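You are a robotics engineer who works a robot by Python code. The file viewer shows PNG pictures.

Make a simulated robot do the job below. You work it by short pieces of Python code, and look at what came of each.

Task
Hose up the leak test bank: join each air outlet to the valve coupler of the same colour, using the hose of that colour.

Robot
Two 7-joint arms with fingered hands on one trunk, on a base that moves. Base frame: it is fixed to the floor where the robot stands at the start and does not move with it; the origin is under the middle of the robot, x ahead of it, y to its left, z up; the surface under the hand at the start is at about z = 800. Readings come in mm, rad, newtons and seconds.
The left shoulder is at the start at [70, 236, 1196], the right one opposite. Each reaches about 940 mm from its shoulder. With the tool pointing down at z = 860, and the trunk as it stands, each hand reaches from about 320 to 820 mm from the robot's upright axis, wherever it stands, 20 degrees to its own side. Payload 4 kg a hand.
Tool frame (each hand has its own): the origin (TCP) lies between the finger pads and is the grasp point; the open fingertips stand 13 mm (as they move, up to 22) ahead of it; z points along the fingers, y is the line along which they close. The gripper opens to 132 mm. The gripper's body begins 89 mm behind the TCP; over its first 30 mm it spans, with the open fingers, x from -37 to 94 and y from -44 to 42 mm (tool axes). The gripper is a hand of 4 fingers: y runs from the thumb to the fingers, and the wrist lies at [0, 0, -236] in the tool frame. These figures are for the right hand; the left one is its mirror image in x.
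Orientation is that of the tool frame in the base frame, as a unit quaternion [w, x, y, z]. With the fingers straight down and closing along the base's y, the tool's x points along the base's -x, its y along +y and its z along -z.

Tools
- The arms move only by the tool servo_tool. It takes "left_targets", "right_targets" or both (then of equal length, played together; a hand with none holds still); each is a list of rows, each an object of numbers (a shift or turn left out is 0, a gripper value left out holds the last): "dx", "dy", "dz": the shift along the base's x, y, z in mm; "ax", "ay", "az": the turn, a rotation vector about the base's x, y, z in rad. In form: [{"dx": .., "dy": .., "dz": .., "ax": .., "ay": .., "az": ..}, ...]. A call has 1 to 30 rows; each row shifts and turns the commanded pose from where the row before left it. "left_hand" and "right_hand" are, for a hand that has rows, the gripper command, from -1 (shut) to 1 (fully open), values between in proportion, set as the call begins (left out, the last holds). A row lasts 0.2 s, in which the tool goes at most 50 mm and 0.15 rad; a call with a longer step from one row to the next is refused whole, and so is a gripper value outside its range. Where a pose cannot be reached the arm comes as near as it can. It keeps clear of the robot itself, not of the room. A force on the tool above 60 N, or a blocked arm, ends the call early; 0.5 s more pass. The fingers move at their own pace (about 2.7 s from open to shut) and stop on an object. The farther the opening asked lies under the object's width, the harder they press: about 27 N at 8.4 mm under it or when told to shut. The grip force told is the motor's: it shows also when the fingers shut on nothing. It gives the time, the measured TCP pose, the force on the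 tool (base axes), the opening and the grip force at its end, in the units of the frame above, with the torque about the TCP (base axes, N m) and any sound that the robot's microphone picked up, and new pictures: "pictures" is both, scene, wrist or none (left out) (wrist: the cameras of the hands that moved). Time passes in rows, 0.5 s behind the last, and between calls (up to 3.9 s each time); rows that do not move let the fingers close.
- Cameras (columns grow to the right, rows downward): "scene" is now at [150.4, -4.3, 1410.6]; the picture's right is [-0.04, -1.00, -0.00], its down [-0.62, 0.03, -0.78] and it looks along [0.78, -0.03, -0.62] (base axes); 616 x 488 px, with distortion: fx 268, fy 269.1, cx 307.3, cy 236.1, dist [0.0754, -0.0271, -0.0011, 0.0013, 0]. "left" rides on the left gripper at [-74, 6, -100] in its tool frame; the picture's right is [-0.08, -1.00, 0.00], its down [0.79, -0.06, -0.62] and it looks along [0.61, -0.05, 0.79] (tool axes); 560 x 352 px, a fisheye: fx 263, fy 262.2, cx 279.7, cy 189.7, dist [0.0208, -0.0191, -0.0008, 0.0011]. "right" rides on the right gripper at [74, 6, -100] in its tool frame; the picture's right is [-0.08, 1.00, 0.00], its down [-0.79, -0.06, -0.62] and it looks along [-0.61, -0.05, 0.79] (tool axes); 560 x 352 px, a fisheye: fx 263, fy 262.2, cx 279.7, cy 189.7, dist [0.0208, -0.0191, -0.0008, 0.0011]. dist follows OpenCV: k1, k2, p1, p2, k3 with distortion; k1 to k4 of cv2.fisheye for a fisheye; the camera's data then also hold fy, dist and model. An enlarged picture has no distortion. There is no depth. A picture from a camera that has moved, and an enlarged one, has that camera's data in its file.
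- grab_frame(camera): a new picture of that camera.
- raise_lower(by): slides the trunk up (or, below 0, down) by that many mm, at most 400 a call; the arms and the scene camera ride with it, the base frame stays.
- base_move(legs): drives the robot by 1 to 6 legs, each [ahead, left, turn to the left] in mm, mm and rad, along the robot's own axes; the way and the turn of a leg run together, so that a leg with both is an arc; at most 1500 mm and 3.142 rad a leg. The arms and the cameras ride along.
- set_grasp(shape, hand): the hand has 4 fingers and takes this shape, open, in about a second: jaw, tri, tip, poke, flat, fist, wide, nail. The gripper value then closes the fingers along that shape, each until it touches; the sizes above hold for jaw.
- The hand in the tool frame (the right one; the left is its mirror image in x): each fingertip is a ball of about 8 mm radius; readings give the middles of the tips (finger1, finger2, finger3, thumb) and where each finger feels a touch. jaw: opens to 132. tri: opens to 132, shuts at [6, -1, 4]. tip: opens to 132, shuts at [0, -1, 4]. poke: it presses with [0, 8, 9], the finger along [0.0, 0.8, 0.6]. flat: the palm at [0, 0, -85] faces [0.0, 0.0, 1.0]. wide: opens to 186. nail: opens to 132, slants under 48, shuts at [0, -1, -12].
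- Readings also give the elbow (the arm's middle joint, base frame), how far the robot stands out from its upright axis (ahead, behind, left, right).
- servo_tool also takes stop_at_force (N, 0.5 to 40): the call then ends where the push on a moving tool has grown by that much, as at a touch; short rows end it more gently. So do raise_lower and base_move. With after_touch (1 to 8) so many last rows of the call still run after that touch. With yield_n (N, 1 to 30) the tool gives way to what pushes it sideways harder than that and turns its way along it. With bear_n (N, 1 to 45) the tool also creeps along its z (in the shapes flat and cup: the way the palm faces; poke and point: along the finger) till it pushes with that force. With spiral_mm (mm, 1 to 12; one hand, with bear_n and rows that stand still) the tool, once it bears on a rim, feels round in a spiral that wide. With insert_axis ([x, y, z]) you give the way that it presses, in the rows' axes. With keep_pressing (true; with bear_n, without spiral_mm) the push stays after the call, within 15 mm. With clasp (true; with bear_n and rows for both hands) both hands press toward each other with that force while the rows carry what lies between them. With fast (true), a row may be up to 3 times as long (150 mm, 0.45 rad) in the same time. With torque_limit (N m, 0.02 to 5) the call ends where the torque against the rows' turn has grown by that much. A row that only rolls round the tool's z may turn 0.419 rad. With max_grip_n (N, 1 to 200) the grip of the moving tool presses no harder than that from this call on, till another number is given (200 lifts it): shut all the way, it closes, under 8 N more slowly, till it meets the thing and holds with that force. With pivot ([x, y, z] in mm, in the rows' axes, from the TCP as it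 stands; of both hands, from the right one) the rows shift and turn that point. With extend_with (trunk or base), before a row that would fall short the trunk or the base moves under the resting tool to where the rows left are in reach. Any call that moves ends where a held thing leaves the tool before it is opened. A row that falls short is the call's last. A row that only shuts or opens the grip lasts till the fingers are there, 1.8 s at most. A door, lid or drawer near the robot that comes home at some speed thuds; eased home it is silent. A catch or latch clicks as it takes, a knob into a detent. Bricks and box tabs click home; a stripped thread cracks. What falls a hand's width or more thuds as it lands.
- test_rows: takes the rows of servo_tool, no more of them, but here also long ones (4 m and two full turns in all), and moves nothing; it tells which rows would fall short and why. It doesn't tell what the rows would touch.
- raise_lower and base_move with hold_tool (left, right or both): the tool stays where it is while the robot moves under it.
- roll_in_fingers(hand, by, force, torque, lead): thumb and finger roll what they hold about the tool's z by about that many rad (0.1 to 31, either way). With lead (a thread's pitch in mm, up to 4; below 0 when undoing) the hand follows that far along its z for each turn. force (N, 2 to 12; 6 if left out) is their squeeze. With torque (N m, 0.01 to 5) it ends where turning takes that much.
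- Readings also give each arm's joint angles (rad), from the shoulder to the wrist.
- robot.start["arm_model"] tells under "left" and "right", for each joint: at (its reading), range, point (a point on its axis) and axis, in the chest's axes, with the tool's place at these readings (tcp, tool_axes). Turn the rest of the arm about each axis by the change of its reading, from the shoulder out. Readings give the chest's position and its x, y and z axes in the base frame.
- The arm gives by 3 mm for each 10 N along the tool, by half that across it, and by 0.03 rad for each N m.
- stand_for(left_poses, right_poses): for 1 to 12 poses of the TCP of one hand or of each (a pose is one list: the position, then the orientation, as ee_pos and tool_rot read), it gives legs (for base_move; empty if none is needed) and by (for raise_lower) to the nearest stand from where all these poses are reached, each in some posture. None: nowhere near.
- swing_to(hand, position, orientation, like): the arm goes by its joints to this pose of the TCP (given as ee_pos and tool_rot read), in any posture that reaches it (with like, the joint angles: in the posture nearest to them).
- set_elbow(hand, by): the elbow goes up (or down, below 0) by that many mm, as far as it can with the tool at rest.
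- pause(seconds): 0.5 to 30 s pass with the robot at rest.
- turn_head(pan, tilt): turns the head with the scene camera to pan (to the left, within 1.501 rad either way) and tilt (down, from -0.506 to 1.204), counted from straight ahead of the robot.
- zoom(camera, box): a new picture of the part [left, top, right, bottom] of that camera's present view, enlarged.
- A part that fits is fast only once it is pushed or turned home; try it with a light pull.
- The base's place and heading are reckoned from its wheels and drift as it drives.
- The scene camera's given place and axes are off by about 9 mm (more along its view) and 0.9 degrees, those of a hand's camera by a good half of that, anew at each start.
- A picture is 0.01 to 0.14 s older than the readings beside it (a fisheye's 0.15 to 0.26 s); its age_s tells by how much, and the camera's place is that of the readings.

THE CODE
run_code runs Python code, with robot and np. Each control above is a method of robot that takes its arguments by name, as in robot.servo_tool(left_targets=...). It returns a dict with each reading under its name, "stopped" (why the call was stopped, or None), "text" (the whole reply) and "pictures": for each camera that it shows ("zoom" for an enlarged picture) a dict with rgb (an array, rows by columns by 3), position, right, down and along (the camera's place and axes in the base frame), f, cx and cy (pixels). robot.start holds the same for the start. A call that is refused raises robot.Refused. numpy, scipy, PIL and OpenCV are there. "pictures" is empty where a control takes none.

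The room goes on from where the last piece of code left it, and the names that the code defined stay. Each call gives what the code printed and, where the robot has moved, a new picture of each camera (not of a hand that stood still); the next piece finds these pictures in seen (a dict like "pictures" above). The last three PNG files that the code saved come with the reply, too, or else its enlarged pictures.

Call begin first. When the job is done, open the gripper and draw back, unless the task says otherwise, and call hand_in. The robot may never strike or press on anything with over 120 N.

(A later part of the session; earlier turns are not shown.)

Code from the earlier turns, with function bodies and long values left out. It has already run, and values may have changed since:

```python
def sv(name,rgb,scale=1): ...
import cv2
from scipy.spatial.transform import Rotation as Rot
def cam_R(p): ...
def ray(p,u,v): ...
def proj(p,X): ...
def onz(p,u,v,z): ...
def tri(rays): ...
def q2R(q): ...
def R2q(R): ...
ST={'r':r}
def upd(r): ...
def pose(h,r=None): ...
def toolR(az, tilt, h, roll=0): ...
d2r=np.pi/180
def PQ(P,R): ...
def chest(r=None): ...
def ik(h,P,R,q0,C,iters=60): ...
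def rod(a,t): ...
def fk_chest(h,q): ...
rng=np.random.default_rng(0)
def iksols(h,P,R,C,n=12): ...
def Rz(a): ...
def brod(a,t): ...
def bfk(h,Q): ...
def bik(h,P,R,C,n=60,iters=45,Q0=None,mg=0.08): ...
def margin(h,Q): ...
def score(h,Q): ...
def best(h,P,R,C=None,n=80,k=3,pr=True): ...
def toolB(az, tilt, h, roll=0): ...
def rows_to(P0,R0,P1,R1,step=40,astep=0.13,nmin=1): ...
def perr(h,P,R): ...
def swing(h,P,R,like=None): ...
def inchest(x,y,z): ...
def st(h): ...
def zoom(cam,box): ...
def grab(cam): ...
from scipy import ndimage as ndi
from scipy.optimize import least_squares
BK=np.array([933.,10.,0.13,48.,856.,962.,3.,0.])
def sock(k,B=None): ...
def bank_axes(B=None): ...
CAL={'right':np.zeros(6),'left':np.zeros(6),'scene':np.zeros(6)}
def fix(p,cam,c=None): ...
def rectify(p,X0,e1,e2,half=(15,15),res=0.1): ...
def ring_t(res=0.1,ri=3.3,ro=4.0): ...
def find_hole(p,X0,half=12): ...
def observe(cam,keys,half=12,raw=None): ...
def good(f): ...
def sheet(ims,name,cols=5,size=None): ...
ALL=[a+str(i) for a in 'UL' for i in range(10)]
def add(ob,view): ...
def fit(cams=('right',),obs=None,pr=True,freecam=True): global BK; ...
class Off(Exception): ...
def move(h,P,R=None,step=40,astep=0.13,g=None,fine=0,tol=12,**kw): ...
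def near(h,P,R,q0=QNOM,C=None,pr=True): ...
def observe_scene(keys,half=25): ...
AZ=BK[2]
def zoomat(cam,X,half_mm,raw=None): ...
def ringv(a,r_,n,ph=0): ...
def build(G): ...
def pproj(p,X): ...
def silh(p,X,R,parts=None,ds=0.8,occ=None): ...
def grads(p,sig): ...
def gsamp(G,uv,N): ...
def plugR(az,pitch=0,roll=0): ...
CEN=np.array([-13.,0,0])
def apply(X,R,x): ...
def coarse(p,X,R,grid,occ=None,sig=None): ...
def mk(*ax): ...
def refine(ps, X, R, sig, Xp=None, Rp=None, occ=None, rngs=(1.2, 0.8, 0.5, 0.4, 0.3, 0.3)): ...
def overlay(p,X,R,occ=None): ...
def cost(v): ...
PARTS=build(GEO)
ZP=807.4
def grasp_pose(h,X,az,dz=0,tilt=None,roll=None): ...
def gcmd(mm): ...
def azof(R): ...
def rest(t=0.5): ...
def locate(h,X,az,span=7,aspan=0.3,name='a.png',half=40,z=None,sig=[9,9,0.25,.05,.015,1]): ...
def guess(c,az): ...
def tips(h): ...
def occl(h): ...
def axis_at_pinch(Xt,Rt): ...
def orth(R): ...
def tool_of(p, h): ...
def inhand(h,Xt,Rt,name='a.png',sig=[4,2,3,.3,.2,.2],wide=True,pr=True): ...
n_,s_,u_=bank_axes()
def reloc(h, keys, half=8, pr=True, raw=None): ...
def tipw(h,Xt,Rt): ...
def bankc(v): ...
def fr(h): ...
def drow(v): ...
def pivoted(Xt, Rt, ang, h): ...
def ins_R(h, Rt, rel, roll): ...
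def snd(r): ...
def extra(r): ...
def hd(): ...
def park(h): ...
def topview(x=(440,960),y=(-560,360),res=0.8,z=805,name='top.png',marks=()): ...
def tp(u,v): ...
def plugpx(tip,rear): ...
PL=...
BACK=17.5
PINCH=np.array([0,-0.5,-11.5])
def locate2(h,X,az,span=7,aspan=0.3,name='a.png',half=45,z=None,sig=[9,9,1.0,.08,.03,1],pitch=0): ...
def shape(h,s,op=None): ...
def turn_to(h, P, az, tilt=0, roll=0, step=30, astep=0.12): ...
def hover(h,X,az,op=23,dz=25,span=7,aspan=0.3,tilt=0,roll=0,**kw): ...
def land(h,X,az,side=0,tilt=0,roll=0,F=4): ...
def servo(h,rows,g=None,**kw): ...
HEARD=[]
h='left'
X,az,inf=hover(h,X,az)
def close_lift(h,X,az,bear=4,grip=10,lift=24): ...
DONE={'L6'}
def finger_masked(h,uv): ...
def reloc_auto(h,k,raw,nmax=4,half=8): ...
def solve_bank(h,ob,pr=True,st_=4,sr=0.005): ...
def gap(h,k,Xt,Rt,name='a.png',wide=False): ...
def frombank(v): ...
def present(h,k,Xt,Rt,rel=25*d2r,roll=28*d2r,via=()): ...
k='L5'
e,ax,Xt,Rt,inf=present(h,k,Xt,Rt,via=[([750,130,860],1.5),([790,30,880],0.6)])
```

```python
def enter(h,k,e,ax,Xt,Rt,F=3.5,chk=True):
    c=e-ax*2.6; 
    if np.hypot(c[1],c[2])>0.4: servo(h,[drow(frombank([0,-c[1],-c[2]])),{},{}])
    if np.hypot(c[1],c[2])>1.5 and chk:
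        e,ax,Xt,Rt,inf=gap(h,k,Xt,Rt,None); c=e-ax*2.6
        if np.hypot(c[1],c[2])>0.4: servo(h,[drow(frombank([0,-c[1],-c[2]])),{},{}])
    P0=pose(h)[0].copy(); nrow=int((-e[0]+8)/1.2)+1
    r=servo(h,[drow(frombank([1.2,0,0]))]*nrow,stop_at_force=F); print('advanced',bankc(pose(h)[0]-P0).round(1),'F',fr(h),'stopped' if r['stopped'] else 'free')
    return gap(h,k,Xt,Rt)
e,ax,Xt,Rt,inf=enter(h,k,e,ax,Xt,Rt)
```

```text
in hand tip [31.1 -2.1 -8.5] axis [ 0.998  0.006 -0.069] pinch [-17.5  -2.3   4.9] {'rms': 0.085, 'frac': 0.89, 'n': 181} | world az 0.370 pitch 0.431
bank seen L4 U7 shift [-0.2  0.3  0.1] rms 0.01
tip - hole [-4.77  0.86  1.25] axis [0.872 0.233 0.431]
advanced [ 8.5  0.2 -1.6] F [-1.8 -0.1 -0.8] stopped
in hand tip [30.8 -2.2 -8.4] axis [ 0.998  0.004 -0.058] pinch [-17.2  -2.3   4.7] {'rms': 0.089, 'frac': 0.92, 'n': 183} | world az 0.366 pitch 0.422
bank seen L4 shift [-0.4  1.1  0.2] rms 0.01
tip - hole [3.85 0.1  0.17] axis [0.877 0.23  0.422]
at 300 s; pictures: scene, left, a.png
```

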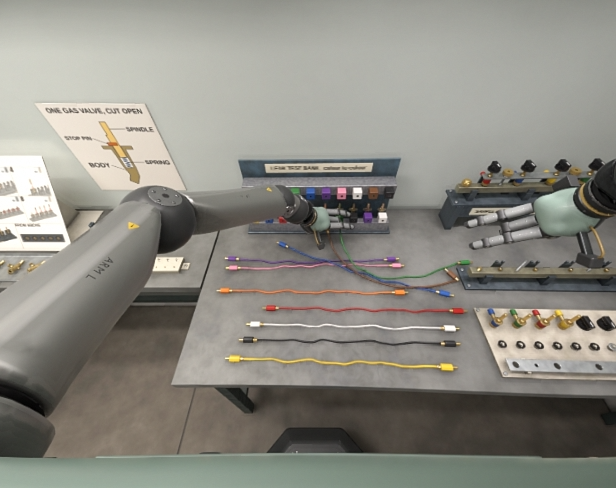

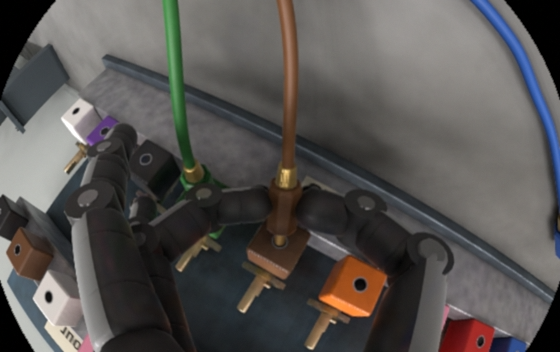

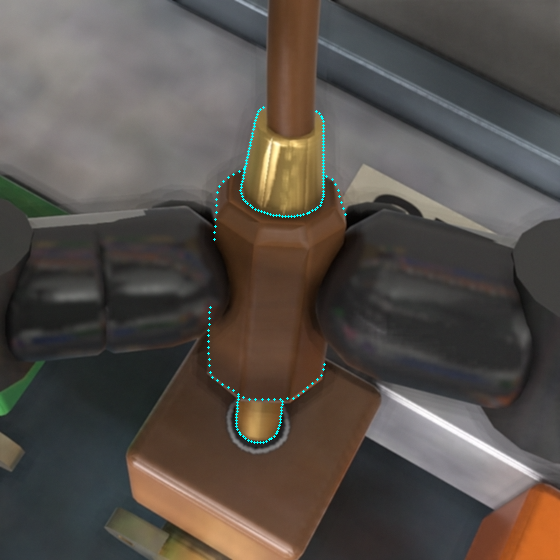

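```python
def swingin(h,k,e,ax,Xt,Rt,over=1.08):
    L=(Xt+Rt[:,0]*13.3-PINCH)@Rt[:,0]; pin=e-ax*L; d=np.array([0,-pin[1],-pin[2]])*over; ang=np.arccos(ax[0])
    P0=pose(h)[0].copy()
    if ang>0.06:
        r=servo(h,[drow(frombank(d/8+[-0.15,0,0]))]*4+[{}]*2); print('half',bankc(pose(h)[0]-P0).round(1),fr(h),r[h+'_opening'])
        if r['stopped'] or np.abs(fr(h)).max()>14: raise Off('swing')
        r=servo(h,[drow(frombank(d/8+[0.45,0,0]))]*4+[{}]*2); print('full',bankc(pose(h)[0]-P0).round(1),fr(h),r[h+'_opening'])
        if r['stopped']: raise Off('swing')
    return gap(h,k,*pivoted(Xt,Rt,ang*0.95,h),wide=True)
e,ax,Xt,Rt,inf=swingin(h,k,e,ax,Xt,Rt)
```

```text
half [0.2 4.5 8.4] [-0.6 -2.2 -1.1] 8.6
full [ 1.   7.1 14.4] [-1.4 -1.3 -0.1] 8.4
in hand tip [25.2 -1.4  7.4] axis [0.899 0.03  0.437] pinch [-17.6  -2.5   5.7] {'rms': 0.069, 'frac': 0.98, 'n': 124} | world az 0.090 pitch 0.000
bank seen L7 L2 L9 shift [-0.2  0.2 -1.2] rms 0.01
tip - hole [ 6.3  -0.39 -0.39] axis [ 1.    -0.019  0.   ]
at 302 s; pictures: scene, left, a.png
```

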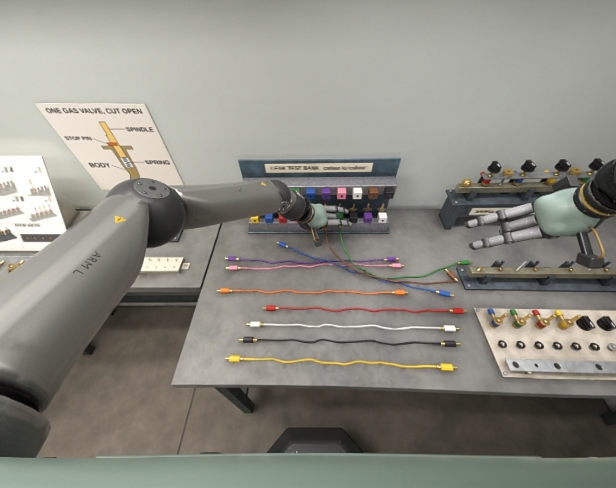

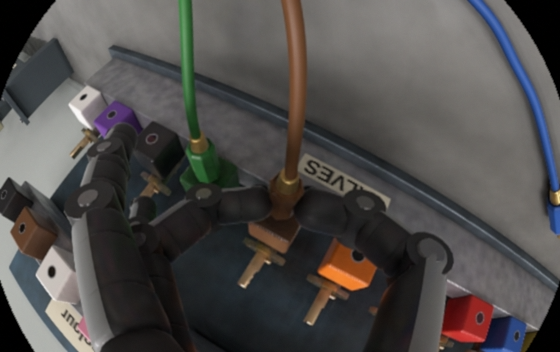

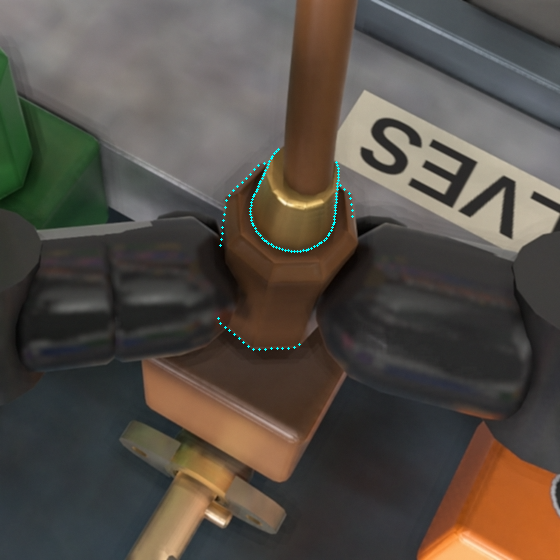

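```python
def home(h,k,grip=20,Fmax=22,bias=0):
    P0,R0=pose(h); P0=P0.copy(); n,s,u=bank_axes(); dn=R0[:,2]-n*(R0[:,2]@n); dn/=np.linalg.norm(dn); n0=len(HEARD)
    servo(h,[drow(n*1.0+dn*bias/2)]*2)
    r=servo(h,[{}]*3,g=-1,max_grip_n=grip); log=[]; snapped=None
    for i in range(18):
        r=servo(h,[drow(n*1.5)]+[{}]*2); F=fr(h); d=bankc(pose(h)[0]-P0); log.append('%.1f:%.0f'%(d[0],-F[0]))
        if any('snap' in x[1][0] or 'click' in x[1][0] for x in HEARD[n0:]) and snapped is None: snapped=i
        if r['stopped'] or r[h+'_opening']<2.5: print(log); raise Off('lost grip')
        if snapped is not None and (i>snapped or F[0]<-16): break
        if F[0]<-Fmax or d[0]>14: break
    print('push',' '.join(log),'F',fr(h),'open',r[h+'_opening'],'SNAP' if snapped is not None else 'no snap'); return snapped is not None
def pull_release(h,k):
    n,s,u=bank_axes(); P0=pose(h)[0].copy(); log=[]
    r=servo(h,[drow(-n*1.5)]*3+[{}]*2)
    for i in range(7):
        F=fr(h); log.append('%.1f:%.1f'%(bankc(pose(h)[0]-P0)[0],F[0]))
        if F[0]>2.5: break
        r=servo(h,[drow(-n*1.2)]+[{}]*3)
    print('pull',' '.join(log)); held=F[0]>2.5
    if not held: raise Off('pull test unclear')
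    servo(h,[drow(n*1.2)]); servo(h,[{}]*4,g=gcmd(26)); Pm,Rm=pose(h)
    r=move(h,Pm-Rm[:,2]*32-n*10,step=8,stop_at_force=5)
    if r['stopped']: raise Off('touched on the way out')
    DONE.add(k); rest()
    sv('a.png',zoomat(h,sock(k)-n*13,32)['rgb'][::2,::2])
ok=home(h,k,bias=2)
if ok: pull_release(h,k)
```

```text
push 2.3:5 2.6:6 4.0:5 4.1:8 5.9:10 6.4:12 6.4:13 8.0:16 8.6:18 11.9:15 12.3:16 15.3:14 F [-14.1   1.5   6. ] open 7.8 no snap
at 312 s; pictures: scene, left
```

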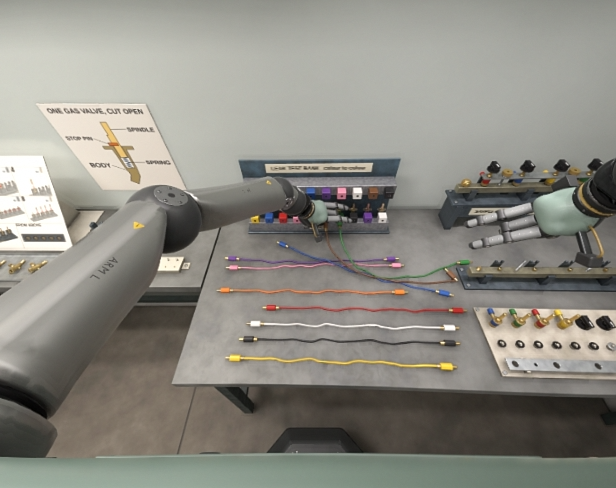

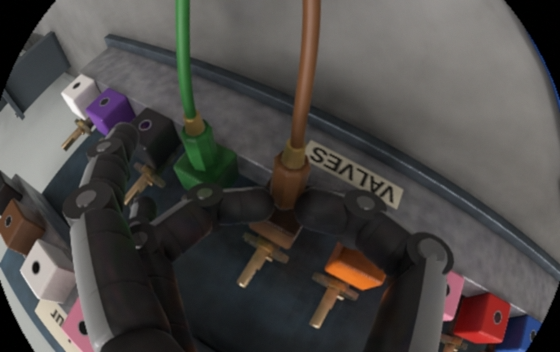

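```python
st(h); print(ST['r'].get(h+'_touch'))
def seated_pose(h,k,name='a.png',d0=-3,roll=None):
    n,s,u=bank_axes(); raw=grab(h); f_=reloc_auto(h,k,raw); X0=f_(k); X1,R1=X0+n*d0,plugR(BK[2],0,0)
    p=zoomat(h,X1-n*13,32); Pm,Rm=tool_of(p,h); T=[Pm+Rm@np.array(t) for t in ST['r'][h+'_fingertips']]; occ=[(T[1],8.5),(T[3],10.5)]
    X2,R2=coarse(p,X1,R1,mk(np.arange(-7,5.1,.4),np.arange(-.6,.7,.6),np.arange(-.6,.7,.6),np.arange(-.4,.4,.1),[-.05,0,.05],[-.05,0,.05]),occ)
    X2,R2,inf,_=refine([p],X2,R2,[6,.4,.4,1,.05,.05],X1,plugR(BK[2],0,np.arctan2(R2[2,1],R2[2,2])),occ)
    print('shoulder - face',bankc(X2-X0).round(1),'axis',bankc(R2[:,0]),inf,'pinch',axis_at_pinch(Rm.T@(X2-Pm),Rm.T@R2)[1])
    if name: sv(name,overlay(p,X2,R2,occ))
    return X2,R2,Rm.T@(X2-Pm),Rm.T@R2
X2,R2,Xt,Rt=seated_pose(h,k)
```

```text
left [934.3, -10.0, 858.4] F [-14.2, 0.0, 6.0] T [0.03, -0.01, 0.03] open 7.8 grip 20.2 q [1.372, 0.023, -2.103, 0.747, -0.394, 0.166, 1.079] el [553.7, 207.0, 1238.0]
[None, [-2.2, 4.9, -5.2], None, [-2.3, -7.5, -4.5]]
bank seen L2 L9 shift [-0.4  1.3 -1. ] rms 0.02
shoulder - face [-6.9 -0.4 -1. ] axis [0.998 0.019 0.054] {'rms': 0.102, 'frac': 0.84, 'n': 157} pinch [-2.1  2.6  6. ]
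at 312 s; pictures: a.png
```

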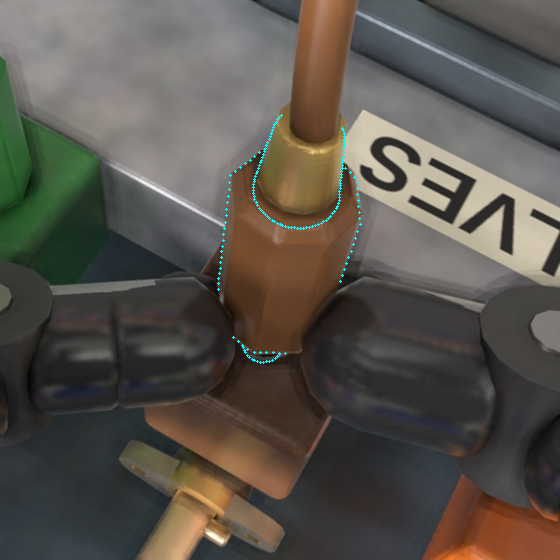

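```python
r=servo(h,[drow(-n_*1.2+u_*0.4)]*4+[{}]*2); print(fr(h))
r=servo(h,[{}]*4,g=gcmd(21)); print(fr(h),r[h+'_opening'])
r=servo(h,[drow(-n_*3)]*3+[{}]*2); print(fr(h))
X2,R2,Xt,Rt=seated_pose(h,k,d0=-5)
```

```text
[-4.9 -1.6  1.1]
[0.7 0.9 0.3] 20.7
[-0.2  0.3  0. ]
bank seen L2 L9 shift [-0.4  0.7 -0.3] rms 0.01
shoulder - face [-7.4 -0.3 -0.4] axis [1.    0.008 0.016] {'rms': 0.101, 'frac': 0.84, 'n': 168} pinch [-10.1   3.2   5.4]
at 318 s; pictures: scene, left, a.png
```

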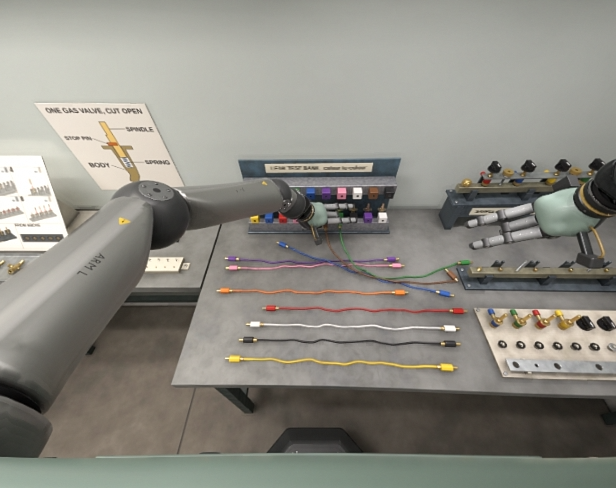

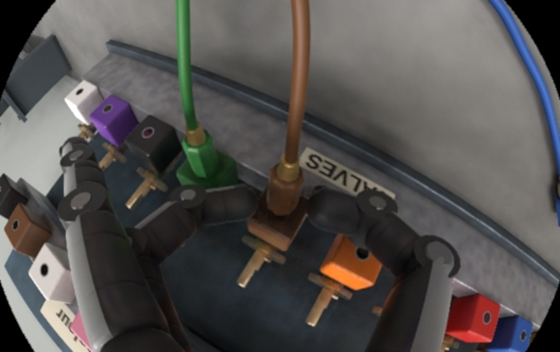

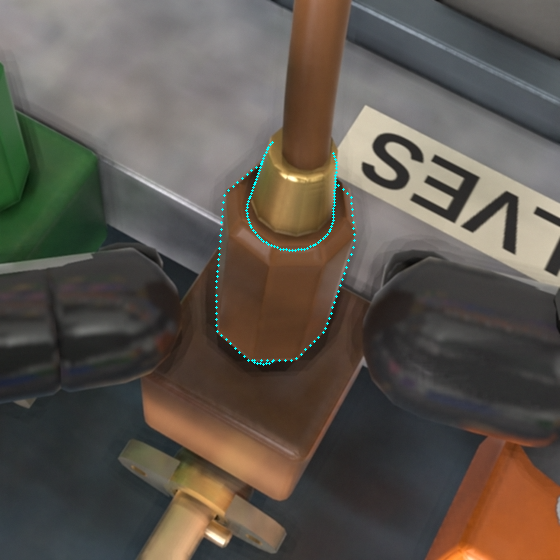

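```python
PY={'left':-2.1,'right':0.0}
def pinchpt(h): return np.array([0,PY[h],-11.5])
def recentre(h,Xt,Rt,back=18,grip=22):
    Pm,Rm=pose(h); d=Rm@(Xt-Rt[:,0]*back-pinchpt(h)); print('recentre by',bankc(d).round(1))
    servo(h,[drow(d/3)]*3+[{}])
    r=servo(h,[{}]*5,g=-1,max_grip_n=grip); print('regrip',r[h+'_opening'],r[h+'_finger_force'],fr(h),r.get(h+'_touch'))
def home(h,k,Fmax=21,dmax=13):
    P0,R0=pose(h); P0=P0.copy(); n,s,u=bank_axes(); n0=len(HEARD); log=[]; snapped=None
    for i in range(3):
        F=fr(h)
        if np.hypot(F[1],F[2])<1.5: break
        servo(h,[drow(frombank([0,F[1],F[2]])*0.3)]+[{}]*3)
    for i in range(20):
        F=fr(h); lat=frombank([0,F[1],F[2]])*(0.25 if np.hypot(F[1],F[2])>1 else 0)
        r=servo(h,[drow(n*1.4+lat)]+[{}]*3); F=fr(h); d=bankc(pose(h)[0]-P0); log.append('%.1f:%.0f(%.0f,%.0f)'%(d[0],-F[0],F[1],F[2]))
        if any('snap' in x[1][0] or 'click' in x[1][0] for x in HEARD[n0:]) and snapped is None: snapped=i
        if r['stopped'] or r[h+'_opening']<2.5: print(log); raise Off('lost grip')
        if snapped is not None and (i>snapped or F[0]<-15): break
        if F[0]<-Fmax or d[0]>dmax: break
    print('push',' '.join(log),'open',r[h+'_opening'],'SNAP' if snapped is not None else 'no snap'); return snapped is not None
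recentre(h,Xt,Rt)
ok=home(h,k)
if ok: pull_release(h,k)
else: X2,R2,Xt,Rt=seated_pose(h,k)
```

```text
recentre by [-7.8 -3.2 -5.4]
regrip 8.5 22.1 [ 1.5  0.7 -0.4] [None, [2.4, 5.9, -7.3], None, [0.9, -7.7, -9.6]]
['heard: snap']
push 0.2:3(-0,2) 0.3:5(1,2) 1.0:6(1,3) 1.2:10(0,2) 1.5:12(0,1) 0.8:13(1,2) 2.0:15(-1,2) 4.0:16(1,1) 7.7:11(1,1) 7.8:14(1,2) open 9.2 SNAP
pull -0.3:-4.8 -0.4:-1.0 -0.2:-2.6 -0.4:-0.3 -1.3:2.7
at 340 s; pictures: scene, left, a.png
```

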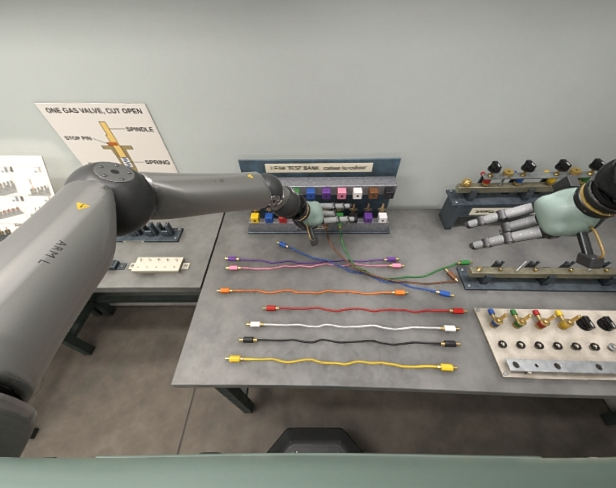

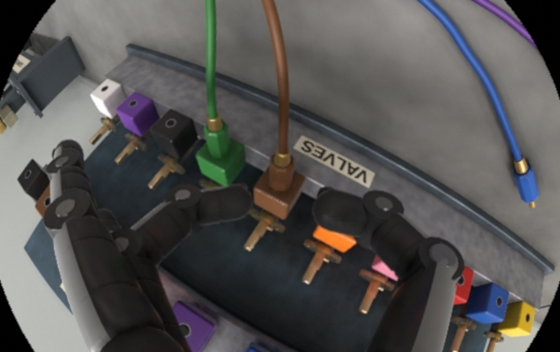

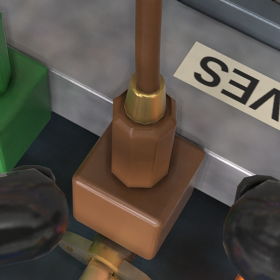

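```python
def clear_up(h,z=930):
    P,R=pose(h); n,s,u=bank_axes(); d=(sock('L4')-P)@n
    if d<110: move(h,P-n*(110-d)+u*max(0,min(25,z-P[2])),R,step=25)
    P,R=pose(h)
    if P[2]<z: move(h,[P[0],P[1],z],R,step=30)
def setpinch(h,s):
    global PINCH
    PINCH=np.array([0,PY[h],-11.5 if s=='nail' else 4.4])
def hover(h,X,az,op=23,dz=25,span=7,aspan=0.3,tilt=0,roll=0,shp='nail',**kw):
    setpinch(h,shp); P,R=grasp_pose(h,X,az,dz,tilt,roll)
    if ST['r'][h+'_shape']!=shp:
        if pose(h)[0][2]<860: move(h,np.r_[pose(h)[0][:2],865])
    shape(h,shp,op)
    if np.linalg.norm(pose(h)[0][:2]-P[:2])>40: turn_to(h,P+[0,0,60],az,tilt,roll)
    move(h,P,R,step=20); rest()
    X2,R2,inf=locate2(h,X,az,span,aspan,**kw); az2=az+(azof(R2)-az+np.pi)%(2*np.pi)-np.pi
    return X2,az2,inf
clear_up(h)
X,az=PL['orange']
X,az,inf=hover(h,X,az,op=21,shp='tip')
if inf['frac']>0.7:
    land(h,X,az)
    r=servo(h,[{}]*3,g=gcmd(15.5))
    r=servo(h,[dict(dx=-9,dy=-1)]*5+[{}]); print(fr(h),tips(h)[:,2].round(1))
    r=servo(h,[{}]*3,g=gcmd(21))
    X,R_,inf=locate2(h,X+[-44,-5,0],az,name='b.png'); az=azof(R_)
```

```text
plug [668.3 281.7 807. ] az 1.673 pitch 0.032 {'rms': 0.061, 'frac': 0.96, 'n': 227} moved [-1.8 -2.8 -0.4]
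landed: tips z [827.4 810.2 827.5 811. ] [None, None, None, [-0.4, -23.1, 14.7]]
[ 0.8  0.6 -0.1] [828.3 809.7 828.3 811.8]
plug [622.2 272.6 806.6] az 1.956 pitch 0.034 {'rms': 0.057, 'frac': 1.0, 'n': 223} moved [-2.1 -4.  -0.8]
at 359 s; pictures: scene, left, a.png, b.png
```

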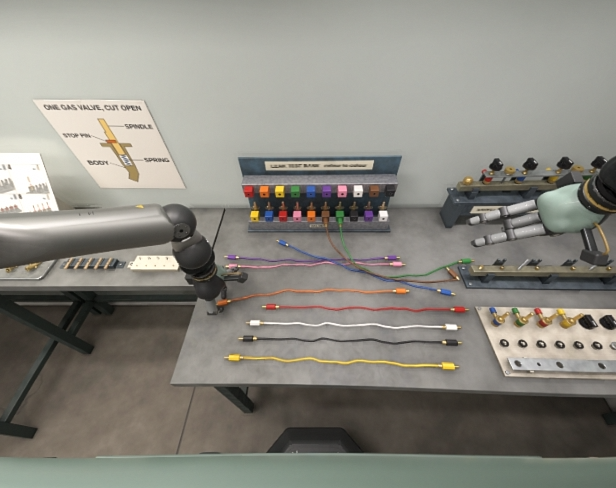

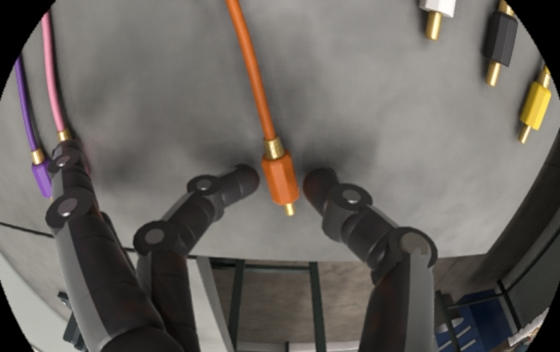

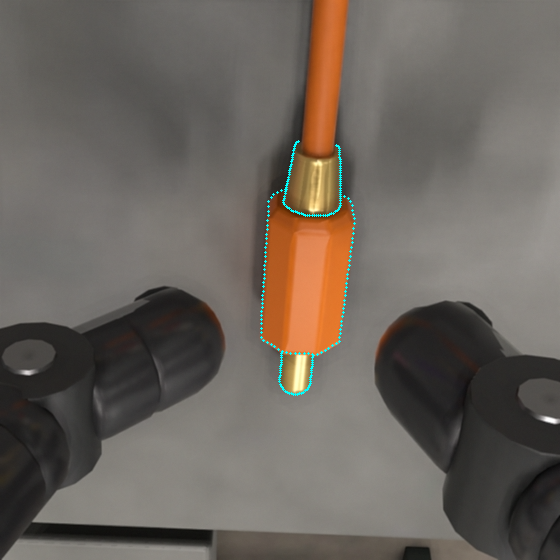

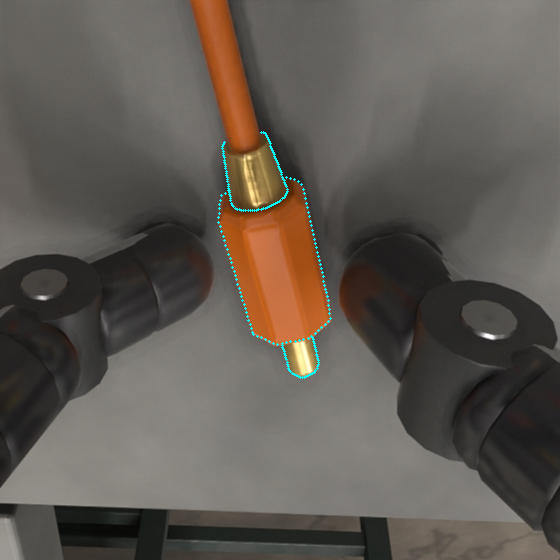

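```python
def close_lift(h,bear=4,grip=10,lift=21,name='a.png'):
    servo(h,[{}]*3,bear_n=bear)
    r=servo(h,[{}]*7,g=-1,max_grip_n=5,bear_n=bear); print('closed',r[h+'_opening'],r[h+'_finger_force'],'tips z',tips(h)[:,2].round(1))
    Rt=toolB(0,0,h).T; Xt=PINCH+Rt@np.array([BACK,0,-3.5])
    r=servo(h,[dict(dz=lift/3)]*3+[{}])
    if r['stopped'] or r[h+'_opening']<4: raise Off('no hold')
    r=servo(h,[{}]*4,g=-1,max_grip_n=grip); print('lifted',r[h+'_opening'],r[h+'_finger_force'])
    if r['stopped'] or r[h+'_opening']<4: raise Off('no hold')
    return inhand(h,Xt,Rt,name)
land(h,X,az)
Xt,Rt,inf=close_lift(h,lift=14); print(ST['r'][h+'_fingertips'],ST['r'].get(h+'_touch'))
```

```text
landed: tips z [828.  810.  828.1 811.9] None
closed 11.0 5.3 tips z [814.9 808.4 813.8 810.8]
lifted 10.0 9.5
in hand tip [29.7 -1.7  6.6] axis [ 0.999  0.007 -0.048] pinch [-16.2   0.1   3.6] {'rms': 0.067, 'frac': 0.96, 'n': 180} | world az 1.950 pitch 0.050
[[-23.1, 79.1, 4.2], [0.1, 11.4, 5.2], [23.9, 79.4, 3.0], [-0.3, -14.7, 2.8]] [None, [0.0, 6.2, 5.2], None, [0.5, -8.0, 4.2]]
at 367 s; pictures: scene, left, a.png
```

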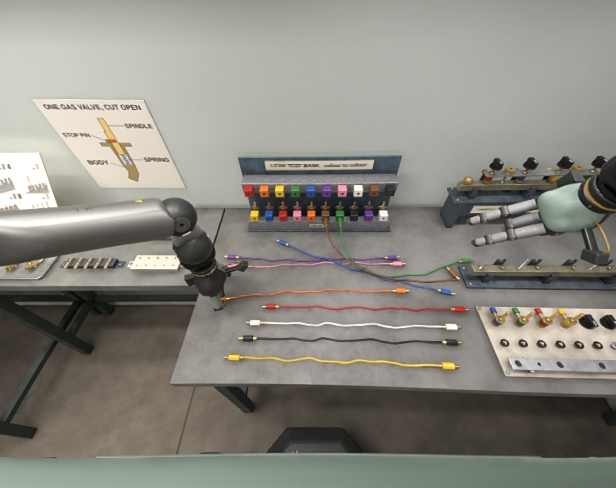

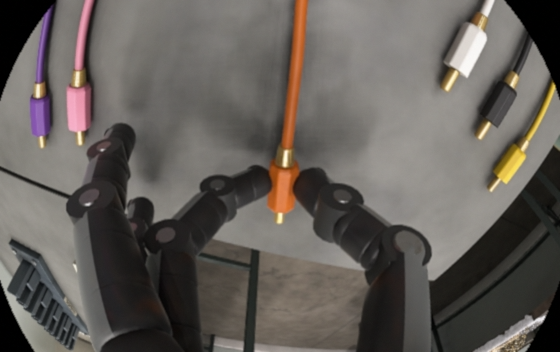

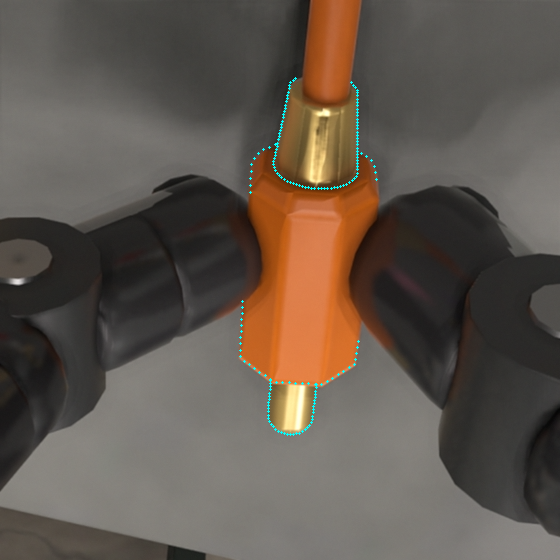

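```python
k='L4'
def finger_masked(h,uv):
    u,v=uv; u=u if h=='right' else 560-u
    return (110<u<190 and v>235) or (170<u<250 and 170<v<250) or (240<u<360 and 165<v<205) or (340<u<415 and v>180) or (365<u<495 and v>230) or (425<u<490 and v>120)
e,ax,Xt,Rt,inf=present(h,k,Xt,Rt,rel=22*d2r,roll=22*d2r,via=[([640,240,860],1.9),([720,150,885],1.2),([790,60,890],0.5)])
print([bankc(t-sock(k)).round(0) for t in tips(h)])
e,ax,Xt,Rt,inf=enter(h,k,e,ax,Xt,Rt)
```

```text
in hand tip [30.4 -1.5  7.3] axis [ 0.998  0.016 -0.066] pinch [-16.8   0.    4.9] {'rms': 0.074, 'frac': 0.96, 'n': 181} | world az 0.274 pitch 0.406
F [-0.6 -0.4 -0.6]
in hand tip [29.7 -1.6  6.6] axis [ 0.998  0.01  -0.058] pinch [-16.2   0.1   3.9] {'rms': 0.08, 'frac': 0.92, 'n': 181} | world az 0.290 pitch 0.395
bank seen L1 L9 shift [ 0.3  1.1 -0.5] rms 0.01
tip - hole [-6.22 -1.44  0.86] axis [0.904 0.166 0.395]
[array([-54., -82.,  15.]), array([-33., -16.,  -3.]), array([-11., -75.,  33.]), array([-34.,   9., -11.])]
in hand tip [29.4 -1.6  6.3] axis [ 0.998  0.009 -0.055] pinch [-16.    0.2   3.5] {'rms': 0.085, 'frac': 0.91, 'n': 182} | world az 0.289 pitch 0.392
bank seen L1 U6 shift [-2.3  2.3  1. ] rms 0.01
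tip - hole [-6.13  1.3   0.73] axis [0.905 0.165 0.392]
advanced [10.2 -1.  -0.5] F [-2.1  0.3 -1.3] stopped
in hand tip [29.6 -1.9  7.7] axis [ 1.     0.003 -0.027] pinch [-16.2   0.1   4.1] {'rms': 0.093, 'frac': 0.89, 'n': 180} | world az 0.280 pitch 0.364
bank seen L1 shift [-0.2 -0.3 -1.3] rms 0.00
tip - hole [ 4.13  1.18 -0.5 ] axis [0.918 0.159 0.364]
at 384 s; pictures: scene, left, a.png
```

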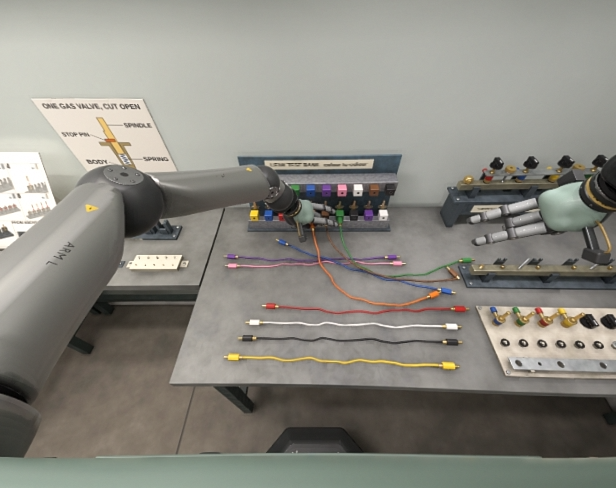

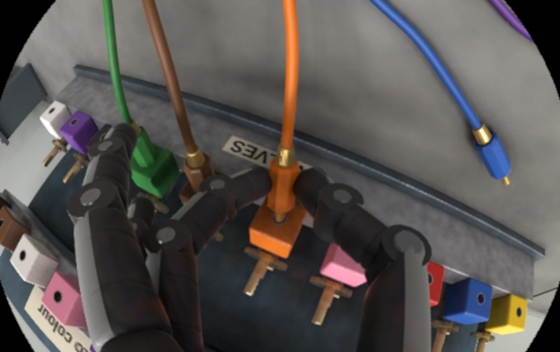

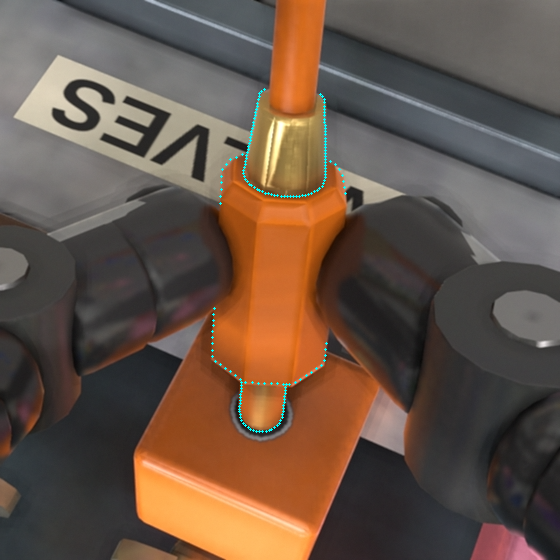

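```python
def find_hole(p,X0,half=12,hide=None):
    n,s,u=bank_axes(); im=rectify(p,X0,-s,-u,(half,half)); g=np.log(im.astype(np.float32).mean(2)+25)
    g=cv2.GaussianBlur(g,(0,0),1.5); mask=np.zeros(g.shape,np.uint8)
    for W in (hide or []):
        D=W-p['position']; Y=p['position']+D*(((X0-p['position'])@n)/(D@n))[:,None]-X0
        cv2.fillConvexPoly(mask,cv2.convexHull(np.round(np.c_[half-Y@s,half-Y@u]/0.1).astype(np.int32)),1)
    mask=cv2.dilate(mask,np.ones((9,9),np.uint8))
    gx=cv2.Sobel(g,cv2.CV_32F,1,0)/8*(1-mask);gy=cv2.Sobel(g,cv2.CV_32F,0,1)/8*(1-mask)
    N=45;y,x=np.mgrid[-N:N+1,-N:N+1]*0.1;r_=np.hypot(x,y)+1e-6
    w=np.exp(-((r_-3.35)/0.25)**2); w/=w.sum()
    sc_=cv2.filter2D(gx.astype(np.float32),-1,(w*x/r_).astype(np.float32))+cv2.filter2D(gy.astype(np.float32),-1,(w*y/r_).astype(np.float32))
    sc_[:N]=sc_[-N:]=0; sc_[:,:N]=sc_[:,-N:]=0
    j,i=np.unravel_index(sc_.argmax(),sc_.shape); c=np.array([i,j],float)
    th=np.linspace(0,2*np.pi,48,endpoint=False); rr=np.arange(24,42,0.25)
    for it in range(2):
        cc=[c[1]+np.sin(th)[:,None]*rr,c[0]+np.cos(th)[:,None]*rr]
        prof=ndi.map_coordinates(g,cc,order=1); free=ndi.map_coordinates(mask,cc,order=0)[:,24:56].max(1)==0
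        if free.sum()<17: return dict(X=X0,r=0,rms=9,score=0,vis=im,weak=0)
        dg=np.gradient(prof,axis=1)*(1-ndi.map_coordinates(mask,cc,order=0)); k=dg.argmax(1); re=rr[k]; stg=dg.max(1)
        A=np.c_[np.ones(48),np.cos(th),np.sin(th)]; m=free.copy()
        for _ in range(3):
            co=np.linalg.lstsq(np.vstack([A[m],[1,0,0]]),np.r_[re[m],33.8],rcond=None)[0]; e=re-A@co; m=free&(np.abs(e)<max(1.5,2*np.median(np.abs(e[free]))))
        c=c+co[1:]
    X=X0-s*(c[0]*0.1-half)-u*(c[1]*0.1-half)
    vis=im.copy(); cv2.circle(vis,(int(round(c[0])),int(round(c[1]))),int(co[0]),(255,0,0),1)
    return dict(X=X,r=co[0]*0.1,rms=float(np.sqrt(np.mean(e[free]**2)))*0.1,score=float(sc_.max()),vis=vis,weak=float(np.percentile(stg[free],10)))
def gap(h,k,Xt,Rt,name='a.png',wide=False,nmax=3):
    Xt,Rt,inf=inhand(h,Xt,Rt,name,wide=wide,pr=False); raw=grab(h); pf=fix(raw,h); Pm,Rm=tool_of(pf,h)
    z=zoomat(h,sock(k),16,raw); f=find_hole(z,sock(k),9,[Pm+(Xt+V@Rt.T)@Rm.T for V,_ in PARTS]); ob=[]
    if good(f):
        d=cam_R(z).T@(f['X']-z['position']); c=CAL[h]; Rc=cam_R(z)@Rot.from_rotvec(c[3:]).as_matrix().T
        f.update(k=k,cam=h,d=d/np.linalg.norm(d),pos=z['position']-Rc@c[:3],R=Rc); ob.append(f)
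    c=[q for q in ALL if q not in DONE and q!=k and not finger_masked(h,proj(pf,sock(q))[0])]; c.sort(key=lambda q:np.linalg.norm(sock(q)-sock(k)))
    for q in c[:9]:
        if len(ob)>=nmax: break
        ob+=[f for f in observe(h,[q],8,raw) if good(f)]
    f_=solve_bank(h,ob,pr=False,st_=2) if ob else sock
    tip=Pm+Rm@(Xt+Rt[:,0]*13.3); e=bankc(tip-f_(k)); ax=bankc(Rm@Rt[:,0])
    print('tip-hole',e.round(1),'axis',ax.round(2),'pinch',axis_at_pinch(Xt,Rt)[1],'fit',inf['frac'],'holes',' '.join(f['k'] for f in ob),bankc(f_(k)-sock(k)).round(1)); return e,ax,Xt,Rt,inf
e,ax,Xt,Rt,inf=swingin(h,k,np.array([e[0],0.2,0.2]),ax,Xt,Rt)
def finish(h,k,e,ax,Xt,Rt):
    if e[0]<4.5 or ax[0]<0.992: raise Off('not level or not deep')
    r=servo(h,[drow(frombank([0.8,0,0]))]*5,stop_at_force=3); print('F',fr(h))
    r=servo(h,[{}]*3,g=gcmd(20))
    X2,R2,Xt,Rt=seated_pose(h,k,d0=-6.5,name='b.png')
    if not -10<(X2-sock(k))@n_<1.5: raise Off('plug not in the hole')
    recentre(h,Xt,Rt,grip=25)
    ok=home(h,k)
    if ok: pull_release(h,k)
    else: seated_pose(h,k)
    return ok
def pinchpt(h): return PINCH
def reloc_auto(h,k,raw,nmax=3,half=8):
    pf=fix(raw,h); c=[q for q in ALL if q not in DONE and q!=k and not finger_masked(h,proj(pf,sock(q))[0])]
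    c.sort(key=lambda q:np.linalg.norm(sock(q)-sock(k))); ob=[]
    for q in c[:9]:
        ob+=[f for f in observe(h,[q],half,raw) if good(f)]
        if len(ob)>=nmax: break
    return solve_bank(h,ob,pr=False,st_=2) if ob else sock
def seated_pose(h,k,name='a.png',d0=-3):
    n,s,u=bank_axes(); raw=grab(h); f_=reloc_auto(h,k,raw); X0=f_(k); X1,R1=X0+n*d0,plugR(BK[2],0,0)
    p=zoomat(h,X1-n*13,32); Pm,Rm=tool_of(p,h); T=[Pm+Rm@np.array(t) for t in ST['r'][h+'_fingertips']]; occ=[(T[1],8.5),(T[3],10.5)]
    X2,R2=coarse(p,X1,R1,mk(np.arange(-4,4.1,.5),np.arange(-1.8,1.9,.6),np.arange(-1.2,1.3,.6),np.arange(-.4,.4,.13),[-.06,0,.06],[-.06,0,.06]),occ)
    X2,R2,inf,_=refine([p],X2,R2,[6,1,.6,1,.05,.05],X1,plugR(BK[2],0,np.arctan2(R2[2,1],R2[2,2])),occ)
    print('shoulder-face',bankc(X2-X0).round(1),'axis',bankc(R2[:,0]).round(2),'fit',inf['frac'],'pinch',axis_at_pinch(Rm.T@(X2-Pm),Rm.T@R2)[1])
    if name: sv(name,overlay(p,X2,R2,occ)[::2,::2])
    if inf['frac']<0.55: raise Off('poor fit')
    return X2,R2,Rm.T@(X2-Pm),Rm.T@R2
finish(h,k,e,ax,Xt,Rt)
```

```text
half [-1.3  0.   5.4] [-2.4  0.5 -1.8] 9.9
STOPPED: stopped in row 4 (left hand): the held thing left the tool; the commanded pose is now the measured one
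full [ 1.2  3.3 11.7] [ 0.4  0.4 -0.1] 0.0
Traceback (most recent call last):
  File "code65", line 41, in <module>
    e,ax,Xt,Rt,inf=swingin(h,k,np.array([e[0],0.2,0.2]),ax,Xt,Rt)
                   ~~~~~~~^^^^^^^^^^^^^^^^^^^^^^^^^^^^^^^^^^^^^^^
  File "code57", line 9, in swingin
    if r['stopped']: raise Off('swing')
                     ^^^^^^^^^^^^^^^^^^
Off: swing
at 386 s; pictures: scene, left
```

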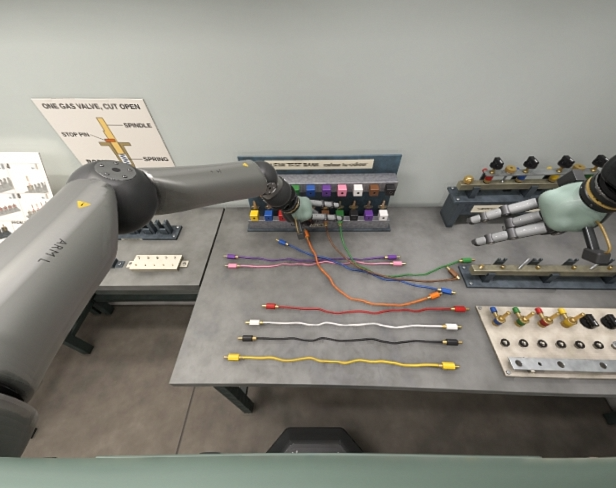

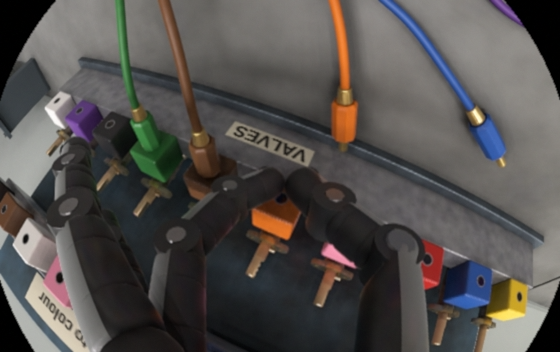

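```python
MISHAP=['orange plug slipped from the tip pinch at L4 and fell ~5 cm to the table']
r=servo(h,[drow(-n_*10)]*3,g=gcmd(22))
p=fix(grab(h),h)
r=move(h,pose(h)[0]-n_*20+u_*0,toolB(AZ,20*d2r,h)); rest()
p=fix(grab(h),h); sv('a.png',p['rgb'],1.5)
```

```text
at 389 s; pictures: scene, left, a.png
```

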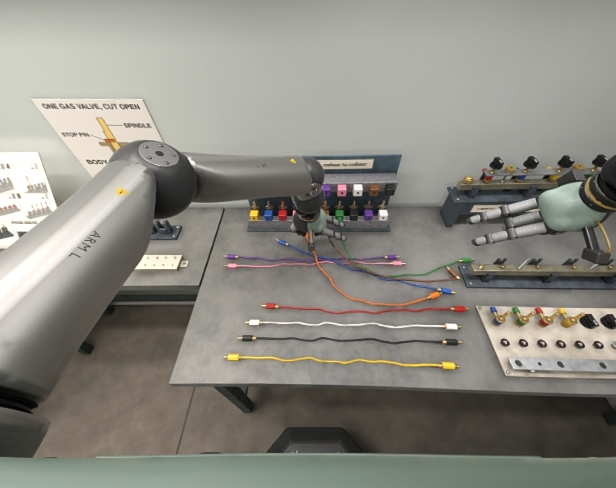

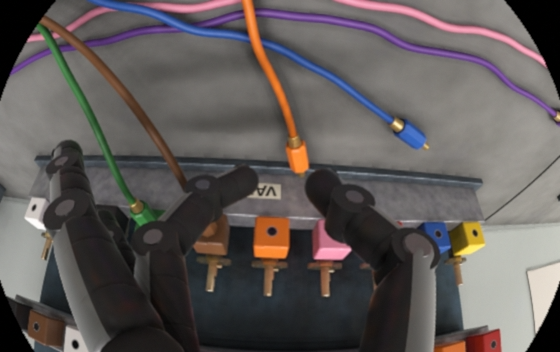

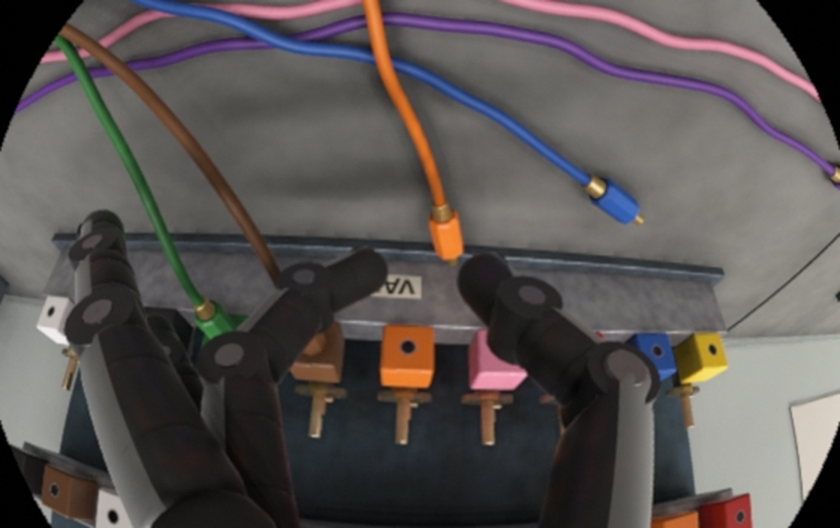

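```python
g0=onz(p,447/1.5,237/1.5,808); print(g0,bankc(g0-sock('L4')))
for uv in [(441,205),(428,160),(410,120),(385,75),(590,183),(530,135),(470,100),(615,200),(270,275),(200,170)]: 
    q=onz(p,uv[0]/1.5,uv[1]/1.5,803); print(uv,q.round(0),bankc(q-sock('L4')).round(0))
X,R_,inf=locate2(h,guess(g0,0.3),0.3,z=809,sig=[9,9,3,.3,.2,1],pitch=0.1); print(bankc(X-sock('L4')))
```

```text
[909.808  57.788 808.   ] [-20.995  18.802 -54.171]
(441, 205) [892.  51. 803.] [-40.  14. -59.]
(428, 160) [864.  39. 803.] [-68.   5. -59.]
(410, 120) [845.  27. 803.] [-89.  -4. -59.]
(385, 75) [826.  15. 803.] [-109.  -15.  -59.]
(590, 183) [859. 117. 803.] [-65.  83. -59.]
(530, 135) [841.  77. 803.] [-88.  46. -59.]
(470, 100) [830.  48. 803.] [-101.   18.  -59.]
(615, 200) [866. 136. 803.] [-56. 102. -59.]
(270, 275) [977. -46. 803.] [ 34. -91. -59.]
(200, 170) [885. -71. 803.] [ -60. -107.  -59.]
plug [918.5  60.  809.6] az 0.371 pitch 0.068 {'rms': 0.056, 'frac': 1.0, 'n': 207} moved [-3.5 -1.6  0.6]
[-12.11   20.034 -52.62 ]
at 389 s; pictures: a.png
```

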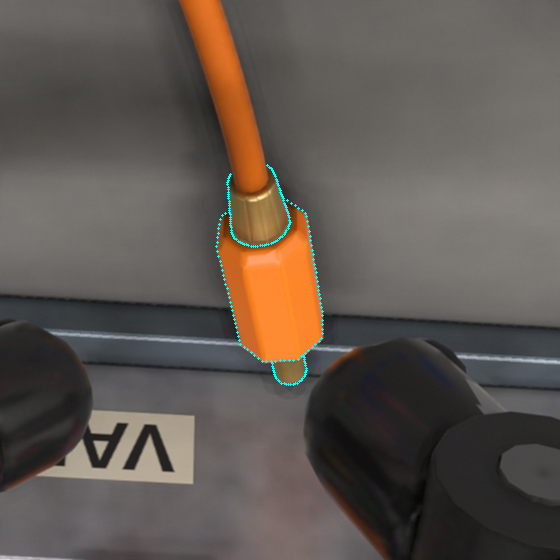

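```python
r=move(h,[830,50,880],toolB(AZ,0,h)); shape(h,'nail',16); setpinch(h,'nail')
Rv=toolB(AZ+0.05,0,h); Hp=np.array([859,37.5,809.5])
r=move(h,Hp+[0,0,22]-Rv@PINCH,Rv,step=12,stop_at_force=5); print(fr(h),r['stopped'])
if not r['stopped']:
    r=servo(h,[dict(dz=-2)]*14,stop_at_force=5); print(tips(h).round(0),fr(h))
sv('a.png',zoomat(h,Hp,50)['rgb'])
```

```text
left [841.8, 43.1, 854.2] F [0.5, 0.5, 0.1] T [0.01, 0.01, -0.01] open 16.2 grip 0.0 q [1.422, -0.326, -2.545, 0.337, -0.979, 0.777, 0.981] el [540.7, 96.3, 1240.0]
['left hand out of reach, approached as far as the arm can: row 3 (row 3: joint 3 at its end (1 is at the shoulder); short by 7.0 mm and 0.0 rad)', "left joints allow a turn about the tool's z of: [4.014, -2.094]"]
Traceback (most recent call last):
  File "code68", line 4, in <module>
    r=move(h,Hp+[0,0,22]-Rv@PINCH,Rv,step=12,stop_at_force=5); print(fr(h),r['stopped'])
  File "code20", line 13, in move
    st(h); print([l for l in r['text'].split('\n') if ':' not in l[:32]]); raise Off('off by %.1f mm %.3f rad'%e)
                                                                           ^^^^^^^^^^^^^^^^^^^^^^^^^^^^^^^^^^^^^^
Off: off by 39.2 mm 0.035 rad
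at 399 s; pictures: scene, left
```

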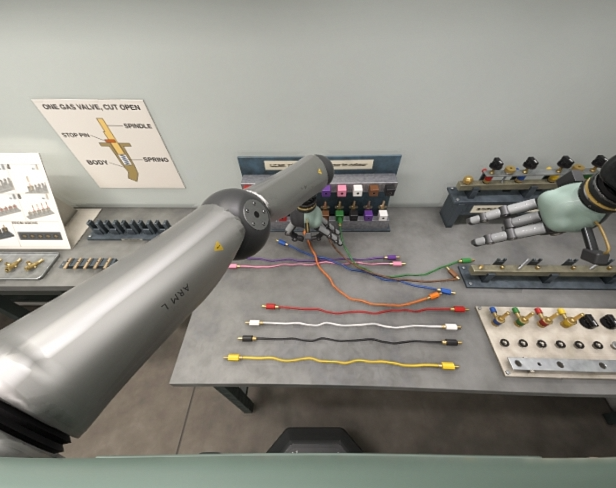

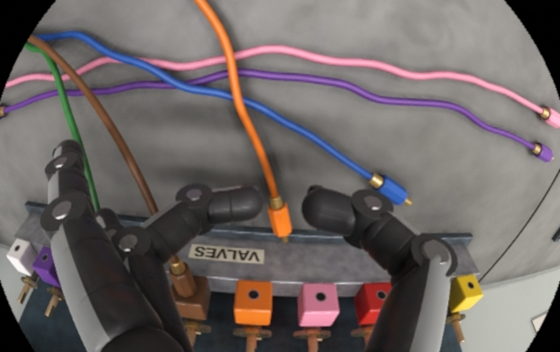

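```python
r=move(h,[820,45,880],toolB(AZ,8*d2r,h))
r=upd(robot.base_move(legs=[[55,0,0]],hold_tool='left')); print(r['stopped'],r['robot x, y, heading']); rest(); st(h)
def refind(h,keys=None,nmax=7):
    # after a drive: fit the bank's x, y and heading anew
    global BK,AZ,n_,s_,u_
    raw=grab(h); pf=fix(raw,h); c=keys or [q for q in ALL if q not in DONE and not finger_masked(h,proj(pf,sock(q))[0])]; ob=[]
    c=list(c); rng.shuffle(c)
    for q in c:
        ob+=[f for f in observe(h,[q],16,raw) if good(f)]
        if len(ob)>=nmax: break
    cc=CAL[h]
    def res(x):
        B=BK.copy(); B[:3]+=x[:3]; B[4:6]+=x[3]; out=[]
        for f in ob:
            o=f['pos']+f['R']@cc[:3]; d=f['R']@Rot.from_rotvec(cc[3:]).as_matrix()@f['d']; v=sock(f['k'],B)-o; out.append((v-d*(v@d))/0.15)
        return np.r_[np.ravel(out),x/np.array([10,10,.02,1.])]
    s=least_squares(res,np.zeros(4),x_scale=[1,1,.01,1],loss='soft_l1'); print('bank moved',s.x.round(3),[f['k'] for f in ob],'rms %.2f'%(0.15*np.sqrt(np.mean(s.fun[:-4]**2))))
    if len(ob)>=2: BK[:3]+=s.x[:3]; AZ=BK[2]; n_,s_,u_=bank_axes()
    return s.x
old=sock('L4'); x=refind(h); print(sock('L4')-old)
X,R_,inf=locate2(h,X+sock('L4')-old,0.37,z=809,sig=[9,9,3,.3,.2,1],pitch=0.07); print(bankc(X-sock('L4')))
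```

```text
None [229.0, -51.0, 0.128]
left [816.5, 44.8, 881.0] F [0.1, -0.3, -0.3] T [0.03, 0.05, 0.01] open 16.2 grip 0.0 q [1.552, 0.131, -1.944, 1.304, -1.143, -0.054, 1.176] el [609.9, 252.7, 1293.3]
bank moved [ 0.884  0.605 -0.001  0.859] ['L3', 'L4', 'L2'] rms 0.01
[0.913 0.608 0.   ]
plug [918.8  59.  810.4] az 0.371 pitch 0.068 {'rms': 0.061, 'frac': 0.98, 'n': 206} moved [-0.7 -1.5  1.4]
[-12.949  18.56  -51.821]
at 403 s; pictures: scene, right, left, a.png
```

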